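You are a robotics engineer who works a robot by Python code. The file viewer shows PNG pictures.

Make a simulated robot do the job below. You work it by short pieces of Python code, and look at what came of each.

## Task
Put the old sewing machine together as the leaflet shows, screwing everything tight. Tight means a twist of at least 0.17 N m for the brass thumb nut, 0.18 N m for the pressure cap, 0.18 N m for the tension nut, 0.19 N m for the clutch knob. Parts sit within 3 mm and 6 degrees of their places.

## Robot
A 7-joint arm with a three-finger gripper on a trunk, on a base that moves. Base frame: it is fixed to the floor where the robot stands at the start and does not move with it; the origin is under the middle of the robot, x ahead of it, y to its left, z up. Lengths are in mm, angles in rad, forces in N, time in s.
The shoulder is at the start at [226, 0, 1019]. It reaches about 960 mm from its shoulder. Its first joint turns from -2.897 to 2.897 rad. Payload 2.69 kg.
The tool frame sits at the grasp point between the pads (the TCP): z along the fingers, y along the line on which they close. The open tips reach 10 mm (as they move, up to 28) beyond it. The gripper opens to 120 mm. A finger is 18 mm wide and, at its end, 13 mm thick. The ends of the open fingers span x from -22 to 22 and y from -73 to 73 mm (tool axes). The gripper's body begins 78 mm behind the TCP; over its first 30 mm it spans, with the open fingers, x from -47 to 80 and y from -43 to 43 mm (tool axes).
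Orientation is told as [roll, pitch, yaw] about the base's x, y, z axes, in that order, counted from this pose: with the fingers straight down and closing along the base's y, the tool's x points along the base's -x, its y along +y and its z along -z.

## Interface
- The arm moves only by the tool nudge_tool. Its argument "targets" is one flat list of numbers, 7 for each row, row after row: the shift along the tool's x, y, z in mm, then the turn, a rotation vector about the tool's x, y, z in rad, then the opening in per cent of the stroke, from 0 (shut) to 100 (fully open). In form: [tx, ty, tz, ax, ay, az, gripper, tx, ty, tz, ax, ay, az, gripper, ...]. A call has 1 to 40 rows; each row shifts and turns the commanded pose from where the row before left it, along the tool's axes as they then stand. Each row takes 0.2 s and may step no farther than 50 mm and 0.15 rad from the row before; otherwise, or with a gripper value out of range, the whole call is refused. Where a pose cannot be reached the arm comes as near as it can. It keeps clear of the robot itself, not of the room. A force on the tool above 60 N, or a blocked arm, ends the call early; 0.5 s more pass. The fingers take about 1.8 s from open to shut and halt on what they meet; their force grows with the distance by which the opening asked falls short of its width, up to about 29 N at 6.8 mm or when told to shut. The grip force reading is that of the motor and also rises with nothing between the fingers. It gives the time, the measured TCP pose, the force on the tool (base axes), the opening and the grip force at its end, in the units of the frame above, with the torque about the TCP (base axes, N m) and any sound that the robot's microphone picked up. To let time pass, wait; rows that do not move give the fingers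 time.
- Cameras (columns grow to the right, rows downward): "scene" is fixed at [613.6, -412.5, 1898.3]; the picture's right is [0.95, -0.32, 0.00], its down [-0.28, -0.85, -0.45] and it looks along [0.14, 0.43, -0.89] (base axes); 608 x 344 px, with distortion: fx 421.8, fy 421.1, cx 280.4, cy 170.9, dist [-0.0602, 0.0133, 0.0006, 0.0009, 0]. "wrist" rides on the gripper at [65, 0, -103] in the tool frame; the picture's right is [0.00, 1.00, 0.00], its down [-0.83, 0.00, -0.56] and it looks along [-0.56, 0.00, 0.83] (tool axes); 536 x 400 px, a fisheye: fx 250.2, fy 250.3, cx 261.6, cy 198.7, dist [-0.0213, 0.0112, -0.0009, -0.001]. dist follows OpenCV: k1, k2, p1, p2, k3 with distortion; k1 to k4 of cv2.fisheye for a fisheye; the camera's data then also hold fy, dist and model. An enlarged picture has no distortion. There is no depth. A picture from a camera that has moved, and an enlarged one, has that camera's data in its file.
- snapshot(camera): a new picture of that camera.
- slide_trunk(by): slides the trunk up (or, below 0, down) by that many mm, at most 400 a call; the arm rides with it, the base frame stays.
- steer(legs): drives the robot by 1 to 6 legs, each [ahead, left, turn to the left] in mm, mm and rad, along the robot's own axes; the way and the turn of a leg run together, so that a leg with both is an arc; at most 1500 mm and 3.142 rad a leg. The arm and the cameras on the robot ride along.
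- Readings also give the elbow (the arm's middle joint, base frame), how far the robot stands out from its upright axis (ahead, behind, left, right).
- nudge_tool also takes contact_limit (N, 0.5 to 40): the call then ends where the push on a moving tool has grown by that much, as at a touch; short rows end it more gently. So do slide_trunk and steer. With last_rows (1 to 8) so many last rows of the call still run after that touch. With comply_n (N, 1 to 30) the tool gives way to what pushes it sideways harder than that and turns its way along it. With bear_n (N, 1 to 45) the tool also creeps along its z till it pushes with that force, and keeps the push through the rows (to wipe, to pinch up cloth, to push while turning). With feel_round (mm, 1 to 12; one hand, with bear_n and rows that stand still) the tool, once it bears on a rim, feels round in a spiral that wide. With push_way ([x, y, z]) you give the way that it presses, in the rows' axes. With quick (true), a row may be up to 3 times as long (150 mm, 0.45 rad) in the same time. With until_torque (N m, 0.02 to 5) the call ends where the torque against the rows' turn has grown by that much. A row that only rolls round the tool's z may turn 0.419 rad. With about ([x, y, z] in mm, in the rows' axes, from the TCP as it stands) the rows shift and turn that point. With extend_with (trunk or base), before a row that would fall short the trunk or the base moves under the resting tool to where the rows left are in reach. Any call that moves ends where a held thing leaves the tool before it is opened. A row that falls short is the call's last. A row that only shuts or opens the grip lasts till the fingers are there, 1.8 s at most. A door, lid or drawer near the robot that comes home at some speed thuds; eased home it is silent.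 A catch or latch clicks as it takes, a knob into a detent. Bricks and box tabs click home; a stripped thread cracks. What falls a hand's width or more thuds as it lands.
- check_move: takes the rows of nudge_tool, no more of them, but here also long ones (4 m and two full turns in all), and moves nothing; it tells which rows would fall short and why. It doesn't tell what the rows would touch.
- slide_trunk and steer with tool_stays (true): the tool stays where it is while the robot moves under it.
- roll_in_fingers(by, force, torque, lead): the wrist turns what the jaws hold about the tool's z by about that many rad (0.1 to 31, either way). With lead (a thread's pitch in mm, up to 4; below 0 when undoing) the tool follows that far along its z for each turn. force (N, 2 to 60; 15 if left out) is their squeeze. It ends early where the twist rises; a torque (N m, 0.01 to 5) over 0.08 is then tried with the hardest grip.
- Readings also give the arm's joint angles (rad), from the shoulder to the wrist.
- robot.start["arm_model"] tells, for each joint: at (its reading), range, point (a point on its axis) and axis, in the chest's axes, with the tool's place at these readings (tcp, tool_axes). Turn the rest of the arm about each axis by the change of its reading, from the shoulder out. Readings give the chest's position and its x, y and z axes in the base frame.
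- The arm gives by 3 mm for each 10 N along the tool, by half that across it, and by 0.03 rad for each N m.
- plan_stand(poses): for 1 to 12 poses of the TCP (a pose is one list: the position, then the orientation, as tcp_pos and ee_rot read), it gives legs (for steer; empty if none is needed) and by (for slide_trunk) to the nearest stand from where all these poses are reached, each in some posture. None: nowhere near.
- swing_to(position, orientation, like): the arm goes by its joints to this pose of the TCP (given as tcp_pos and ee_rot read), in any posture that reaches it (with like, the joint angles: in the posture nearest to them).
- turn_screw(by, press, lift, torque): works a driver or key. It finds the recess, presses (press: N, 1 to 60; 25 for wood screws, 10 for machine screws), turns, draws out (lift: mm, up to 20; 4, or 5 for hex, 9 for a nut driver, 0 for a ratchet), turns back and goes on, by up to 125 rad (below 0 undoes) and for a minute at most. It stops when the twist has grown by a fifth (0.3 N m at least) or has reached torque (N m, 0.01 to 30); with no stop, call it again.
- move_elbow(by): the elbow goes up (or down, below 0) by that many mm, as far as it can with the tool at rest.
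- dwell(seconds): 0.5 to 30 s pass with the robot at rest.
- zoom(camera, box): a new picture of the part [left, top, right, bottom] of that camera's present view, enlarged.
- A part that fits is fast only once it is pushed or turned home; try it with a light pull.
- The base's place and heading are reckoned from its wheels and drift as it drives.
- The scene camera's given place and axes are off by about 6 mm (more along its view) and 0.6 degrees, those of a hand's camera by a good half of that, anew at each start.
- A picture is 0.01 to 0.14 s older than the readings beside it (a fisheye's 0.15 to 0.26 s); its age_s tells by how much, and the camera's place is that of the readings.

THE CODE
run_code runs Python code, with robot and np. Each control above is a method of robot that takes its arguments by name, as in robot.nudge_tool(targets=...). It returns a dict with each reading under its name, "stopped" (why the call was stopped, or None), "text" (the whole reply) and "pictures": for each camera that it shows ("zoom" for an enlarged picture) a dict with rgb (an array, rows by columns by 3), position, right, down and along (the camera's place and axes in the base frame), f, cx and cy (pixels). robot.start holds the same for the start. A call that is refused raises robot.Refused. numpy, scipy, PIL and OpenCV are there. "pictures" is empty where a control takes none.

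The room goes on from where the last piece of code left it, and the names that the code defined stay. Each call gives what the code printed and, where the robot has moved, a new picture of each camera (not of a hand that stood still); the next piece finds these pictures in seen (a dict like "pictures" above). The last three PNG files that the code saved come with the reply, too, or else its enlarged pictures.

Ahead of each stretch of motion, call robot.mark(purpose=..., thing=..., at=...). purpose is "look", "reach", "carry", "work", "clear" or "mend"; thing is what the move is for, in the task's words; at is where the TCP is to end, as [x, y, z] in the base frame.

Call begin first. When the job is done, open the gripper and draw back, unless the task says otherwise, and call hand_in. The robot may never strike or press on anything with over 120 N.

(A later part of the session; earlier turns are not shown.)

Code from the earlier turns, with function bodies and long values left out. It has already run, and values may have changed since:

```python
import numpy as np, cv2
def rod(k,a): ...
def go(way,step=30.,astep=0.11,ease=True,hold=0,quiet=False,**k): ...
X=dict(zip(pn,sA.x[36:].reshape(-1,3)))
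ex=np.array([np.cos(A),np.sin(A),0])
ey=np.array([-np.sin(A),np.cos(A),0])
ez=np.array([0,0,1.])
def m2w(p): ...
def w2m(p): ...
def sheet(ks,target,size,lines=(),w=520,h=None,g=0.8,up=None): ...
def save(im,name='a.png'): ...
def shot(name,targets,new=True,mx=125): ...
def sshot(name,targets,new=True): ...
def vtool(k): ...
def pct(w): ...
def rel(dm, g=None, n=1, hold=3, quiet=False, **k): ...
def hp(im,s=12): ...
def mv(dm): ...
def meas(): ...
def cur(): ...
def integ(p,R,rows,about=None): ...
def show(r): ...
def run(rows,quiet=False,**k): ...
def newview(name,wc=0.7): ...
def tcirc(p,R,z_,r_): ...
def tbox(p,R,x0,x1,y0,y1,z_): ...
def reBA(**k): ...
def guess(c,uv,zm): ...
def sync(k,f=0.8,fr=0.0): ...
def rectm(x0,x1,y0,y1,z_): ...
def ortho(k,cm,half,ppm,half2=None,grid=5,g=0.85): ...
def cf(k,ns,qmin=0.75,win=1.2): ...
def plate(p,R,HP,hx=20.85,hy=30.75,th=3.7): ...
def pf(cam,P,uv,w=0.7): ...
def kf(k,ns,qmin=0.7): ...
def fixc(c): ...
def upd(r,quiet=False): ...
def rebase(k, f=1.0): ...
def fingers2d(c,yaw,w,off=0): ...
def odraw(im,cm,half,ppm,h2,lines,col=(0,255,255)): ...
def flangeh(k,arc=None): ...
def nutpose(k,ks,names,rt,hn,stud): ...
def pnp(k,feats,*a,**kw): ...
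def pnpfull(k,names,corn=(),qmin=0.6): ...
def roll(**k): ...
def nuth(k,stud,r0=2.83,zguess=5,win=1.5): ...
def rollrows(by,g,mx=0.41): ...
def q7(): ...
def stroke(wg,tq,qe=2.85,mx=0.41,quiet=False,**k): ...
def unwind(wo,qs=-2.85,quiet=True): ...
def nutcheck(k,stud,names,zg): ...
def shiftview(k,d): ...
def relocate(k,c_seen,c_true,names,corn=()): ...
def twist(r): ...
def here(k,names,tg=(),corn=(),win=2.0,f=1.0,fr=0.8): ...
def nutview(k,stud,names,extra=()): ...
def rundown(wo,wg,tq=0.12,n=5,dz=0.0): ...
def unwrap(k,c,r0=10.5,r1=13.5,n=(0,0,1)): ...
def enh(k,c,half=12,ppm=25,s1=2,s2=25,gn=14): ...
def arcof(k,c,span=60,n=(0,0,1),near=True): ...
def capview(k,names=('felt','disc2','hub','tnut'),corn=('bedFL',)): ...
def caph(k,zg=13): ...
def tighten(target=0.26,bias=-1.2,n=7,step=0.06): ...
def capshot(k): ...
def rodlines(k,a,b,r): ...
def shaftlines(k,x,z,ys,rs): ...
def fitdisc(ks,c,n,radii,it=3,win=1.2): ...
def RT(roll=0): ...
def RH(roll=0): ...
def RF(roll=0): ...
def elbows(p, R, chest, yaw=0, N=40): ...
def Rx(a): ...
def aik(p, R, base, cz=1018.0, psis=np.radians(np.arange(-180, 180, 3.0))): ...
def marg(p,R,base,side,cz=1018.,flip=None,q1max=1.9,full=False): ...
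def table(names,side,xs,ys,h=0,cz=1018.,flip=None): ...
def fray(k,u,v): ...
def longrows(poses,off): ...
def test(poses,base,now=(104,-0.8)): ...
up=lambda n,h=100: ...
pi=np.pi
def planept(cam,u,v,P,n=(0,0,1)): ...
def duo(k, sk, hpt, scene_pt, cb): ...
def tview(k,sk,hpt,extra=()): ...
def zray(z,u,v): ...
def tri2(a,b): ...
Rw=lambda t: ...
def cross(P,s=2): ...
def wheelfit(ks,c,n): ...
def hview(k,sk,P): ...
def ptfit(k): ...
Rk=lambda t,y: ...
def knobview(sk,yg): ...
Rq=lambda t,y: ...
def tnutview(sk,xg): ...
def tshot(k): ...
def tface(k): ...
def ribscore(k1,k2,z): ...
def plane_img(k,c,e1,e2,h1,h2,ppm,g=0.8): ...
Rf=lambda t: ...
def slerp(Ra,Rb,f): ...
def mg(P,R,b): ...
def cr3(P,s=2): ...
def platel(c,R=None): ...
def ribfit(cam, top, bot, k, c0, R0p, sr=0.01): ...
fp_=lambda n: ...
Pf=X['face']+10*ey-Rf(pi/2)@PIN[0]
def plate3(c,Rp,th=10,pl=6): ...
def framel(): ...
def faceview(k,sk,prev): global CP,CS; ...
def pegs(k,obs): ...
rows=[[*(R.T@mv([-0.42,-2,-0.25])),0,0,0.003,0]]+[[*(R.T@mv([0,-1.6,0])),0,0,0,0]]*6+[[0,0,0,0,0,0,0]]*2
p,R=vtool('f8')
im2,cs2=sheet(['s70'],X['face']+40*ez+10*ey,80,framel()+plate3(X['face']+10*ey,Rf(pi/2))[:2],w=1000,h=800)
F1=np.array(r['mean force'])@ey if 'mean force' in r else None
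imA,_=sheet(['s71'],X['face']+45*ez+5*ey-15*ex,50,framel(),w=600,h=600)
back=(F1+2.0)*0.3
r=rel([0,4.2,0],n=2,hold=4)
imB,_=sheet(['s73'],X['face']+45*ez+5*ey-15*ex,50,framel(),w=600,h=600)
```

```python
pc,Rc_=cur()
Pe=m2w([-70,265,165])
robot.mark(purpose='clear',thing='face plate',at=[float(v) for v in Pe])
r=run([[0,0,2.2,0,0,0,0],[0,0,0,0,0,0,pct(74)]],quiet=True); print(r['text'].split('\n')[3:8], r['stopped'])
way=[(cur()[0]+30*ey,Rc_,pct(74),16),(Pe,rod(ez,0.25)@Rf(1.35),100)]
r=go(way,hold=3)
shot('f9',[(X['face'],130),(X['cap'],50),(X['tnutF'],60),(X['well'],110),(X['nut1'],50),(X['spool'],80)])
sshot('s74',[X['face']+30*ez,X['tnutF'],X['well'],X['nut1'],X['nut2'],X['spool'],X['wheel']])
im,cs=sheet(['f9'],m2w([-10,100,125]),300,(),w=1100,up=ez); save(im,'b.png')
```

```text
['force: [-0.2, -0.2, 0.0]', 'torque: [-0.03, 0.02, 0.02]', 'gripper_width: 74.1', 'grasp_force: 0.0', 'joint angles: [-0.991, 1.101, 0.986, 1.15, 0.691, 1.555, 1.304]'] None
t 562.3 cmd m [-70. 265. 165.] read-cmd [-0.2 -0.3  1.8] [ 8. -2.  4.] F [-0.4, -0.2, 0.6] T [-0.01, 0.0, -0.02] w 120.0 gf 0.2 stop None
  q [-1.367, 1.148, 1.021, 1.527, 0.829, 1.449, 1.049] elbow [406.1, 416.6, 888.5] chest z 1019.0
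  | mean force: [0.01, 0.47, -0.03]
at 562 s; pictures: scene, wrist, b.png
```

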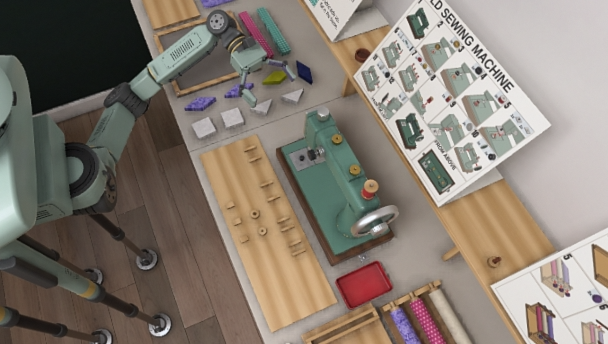

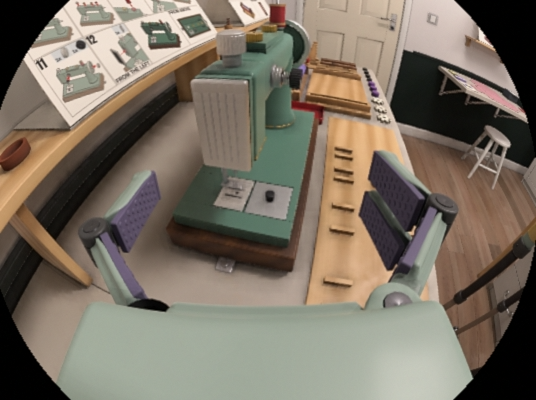

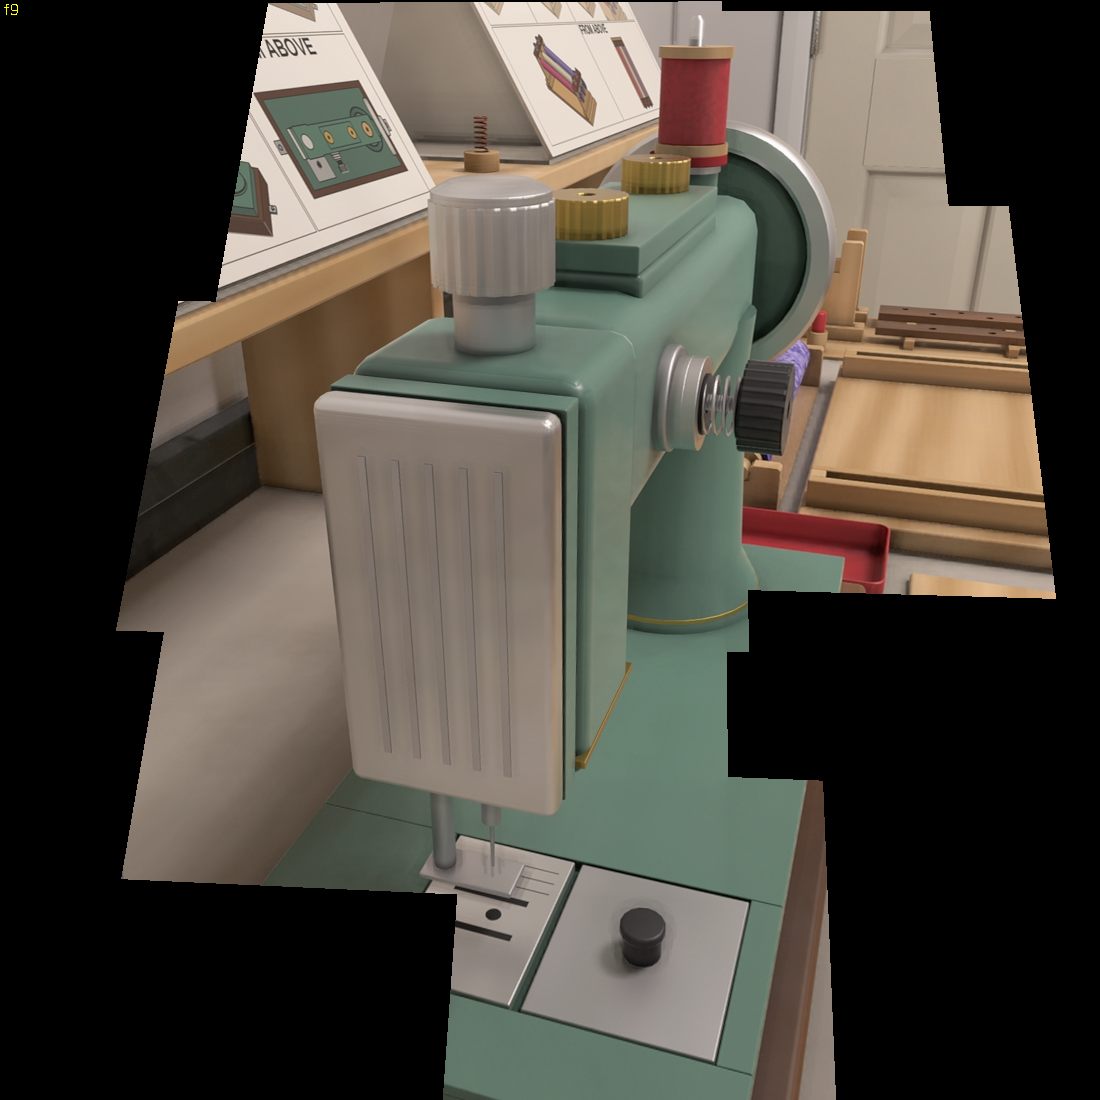

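```python
z=robot.zoom(camera='scene',box=[255,100,425,275])['pictures']['zoom']
save(cv2.resize(z['rgb'],None,fx=2,fy=2,interpolation=cv2.INTER_CUBIC),'a.png')
a=robot.start['pictures']['scene']['rgb']; b=robot.snapshot(camera='scene')['pictures']['scene']['rgb']
d=np.abs(cv2.GaussianBlur(a,(3,3),0).astype(int)-cv2.GaussianBlur(b,(3,3),0).astype(int)).max(2)
dd=np.repeat(np.clip(d*4,0,255).astype(np.uint8)[...,None],3,2)
save(np.vstack([np.hstack([a,b]),np.hstack([dd,dd*0])]),'b.png')
z=robot.zoom(camera='wrist',box=[40,0,230,100])['pictures']['zoom']
save(cv2.resize(z['rgb'],None,fx=2,fy=2,interpolation=cv2.INTER_CUBIC),'c.png')
```

```text
at 562 s; pictures: a.png, b.png, c.png
```

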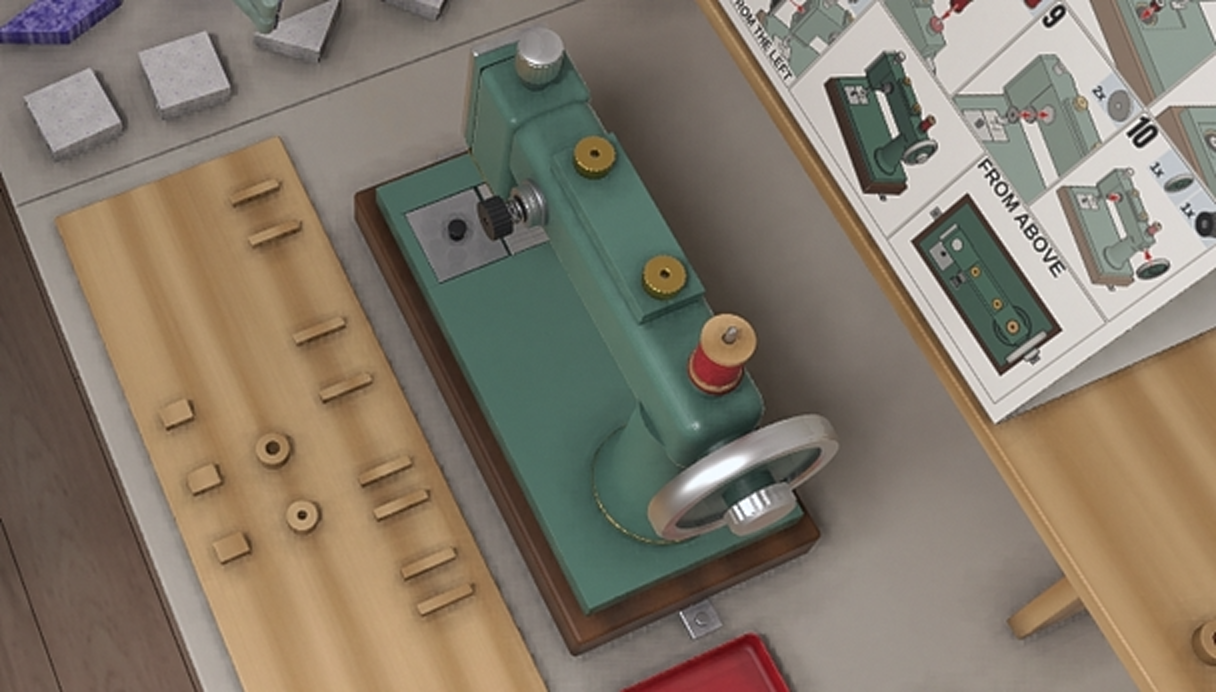

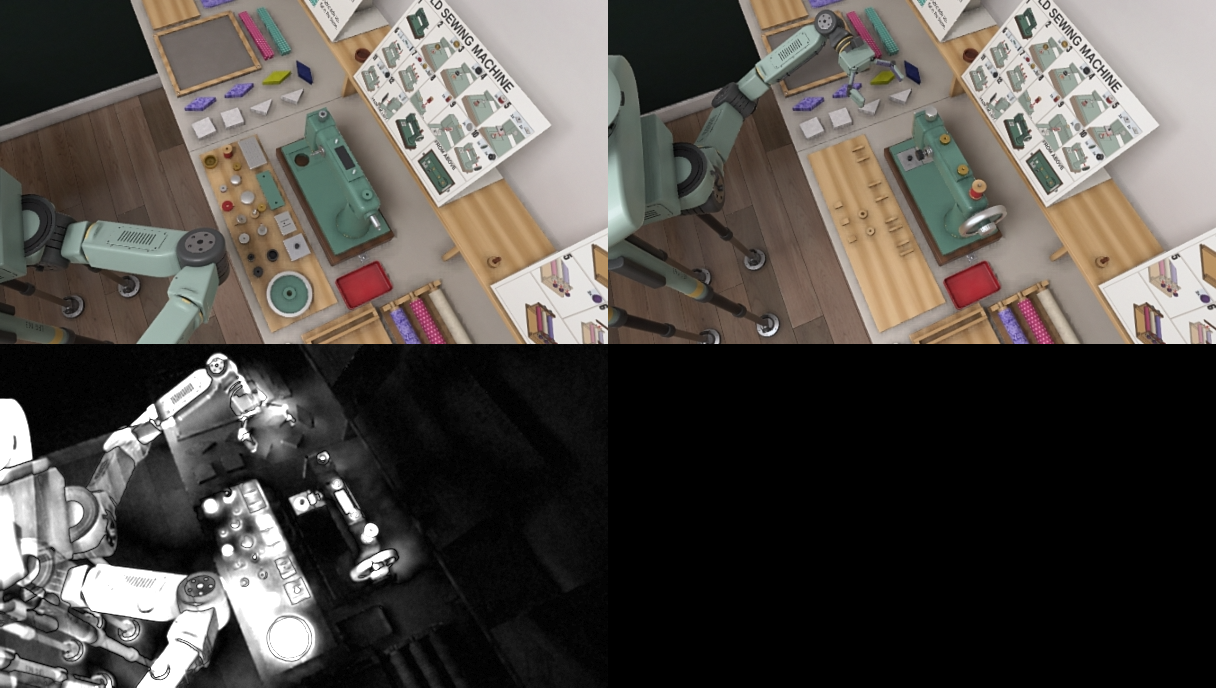

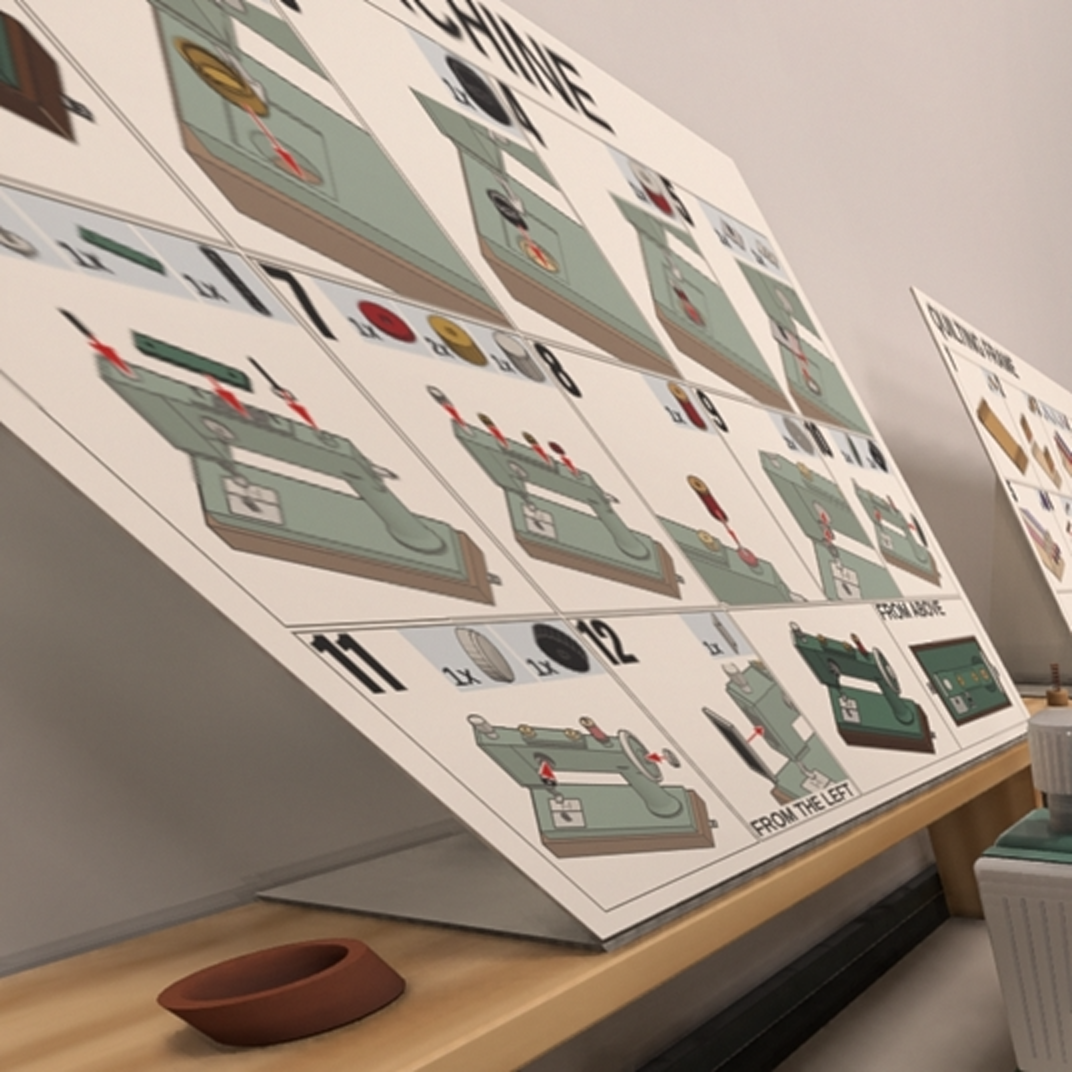

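Request:
hand_in()

```text
Handed in.
```

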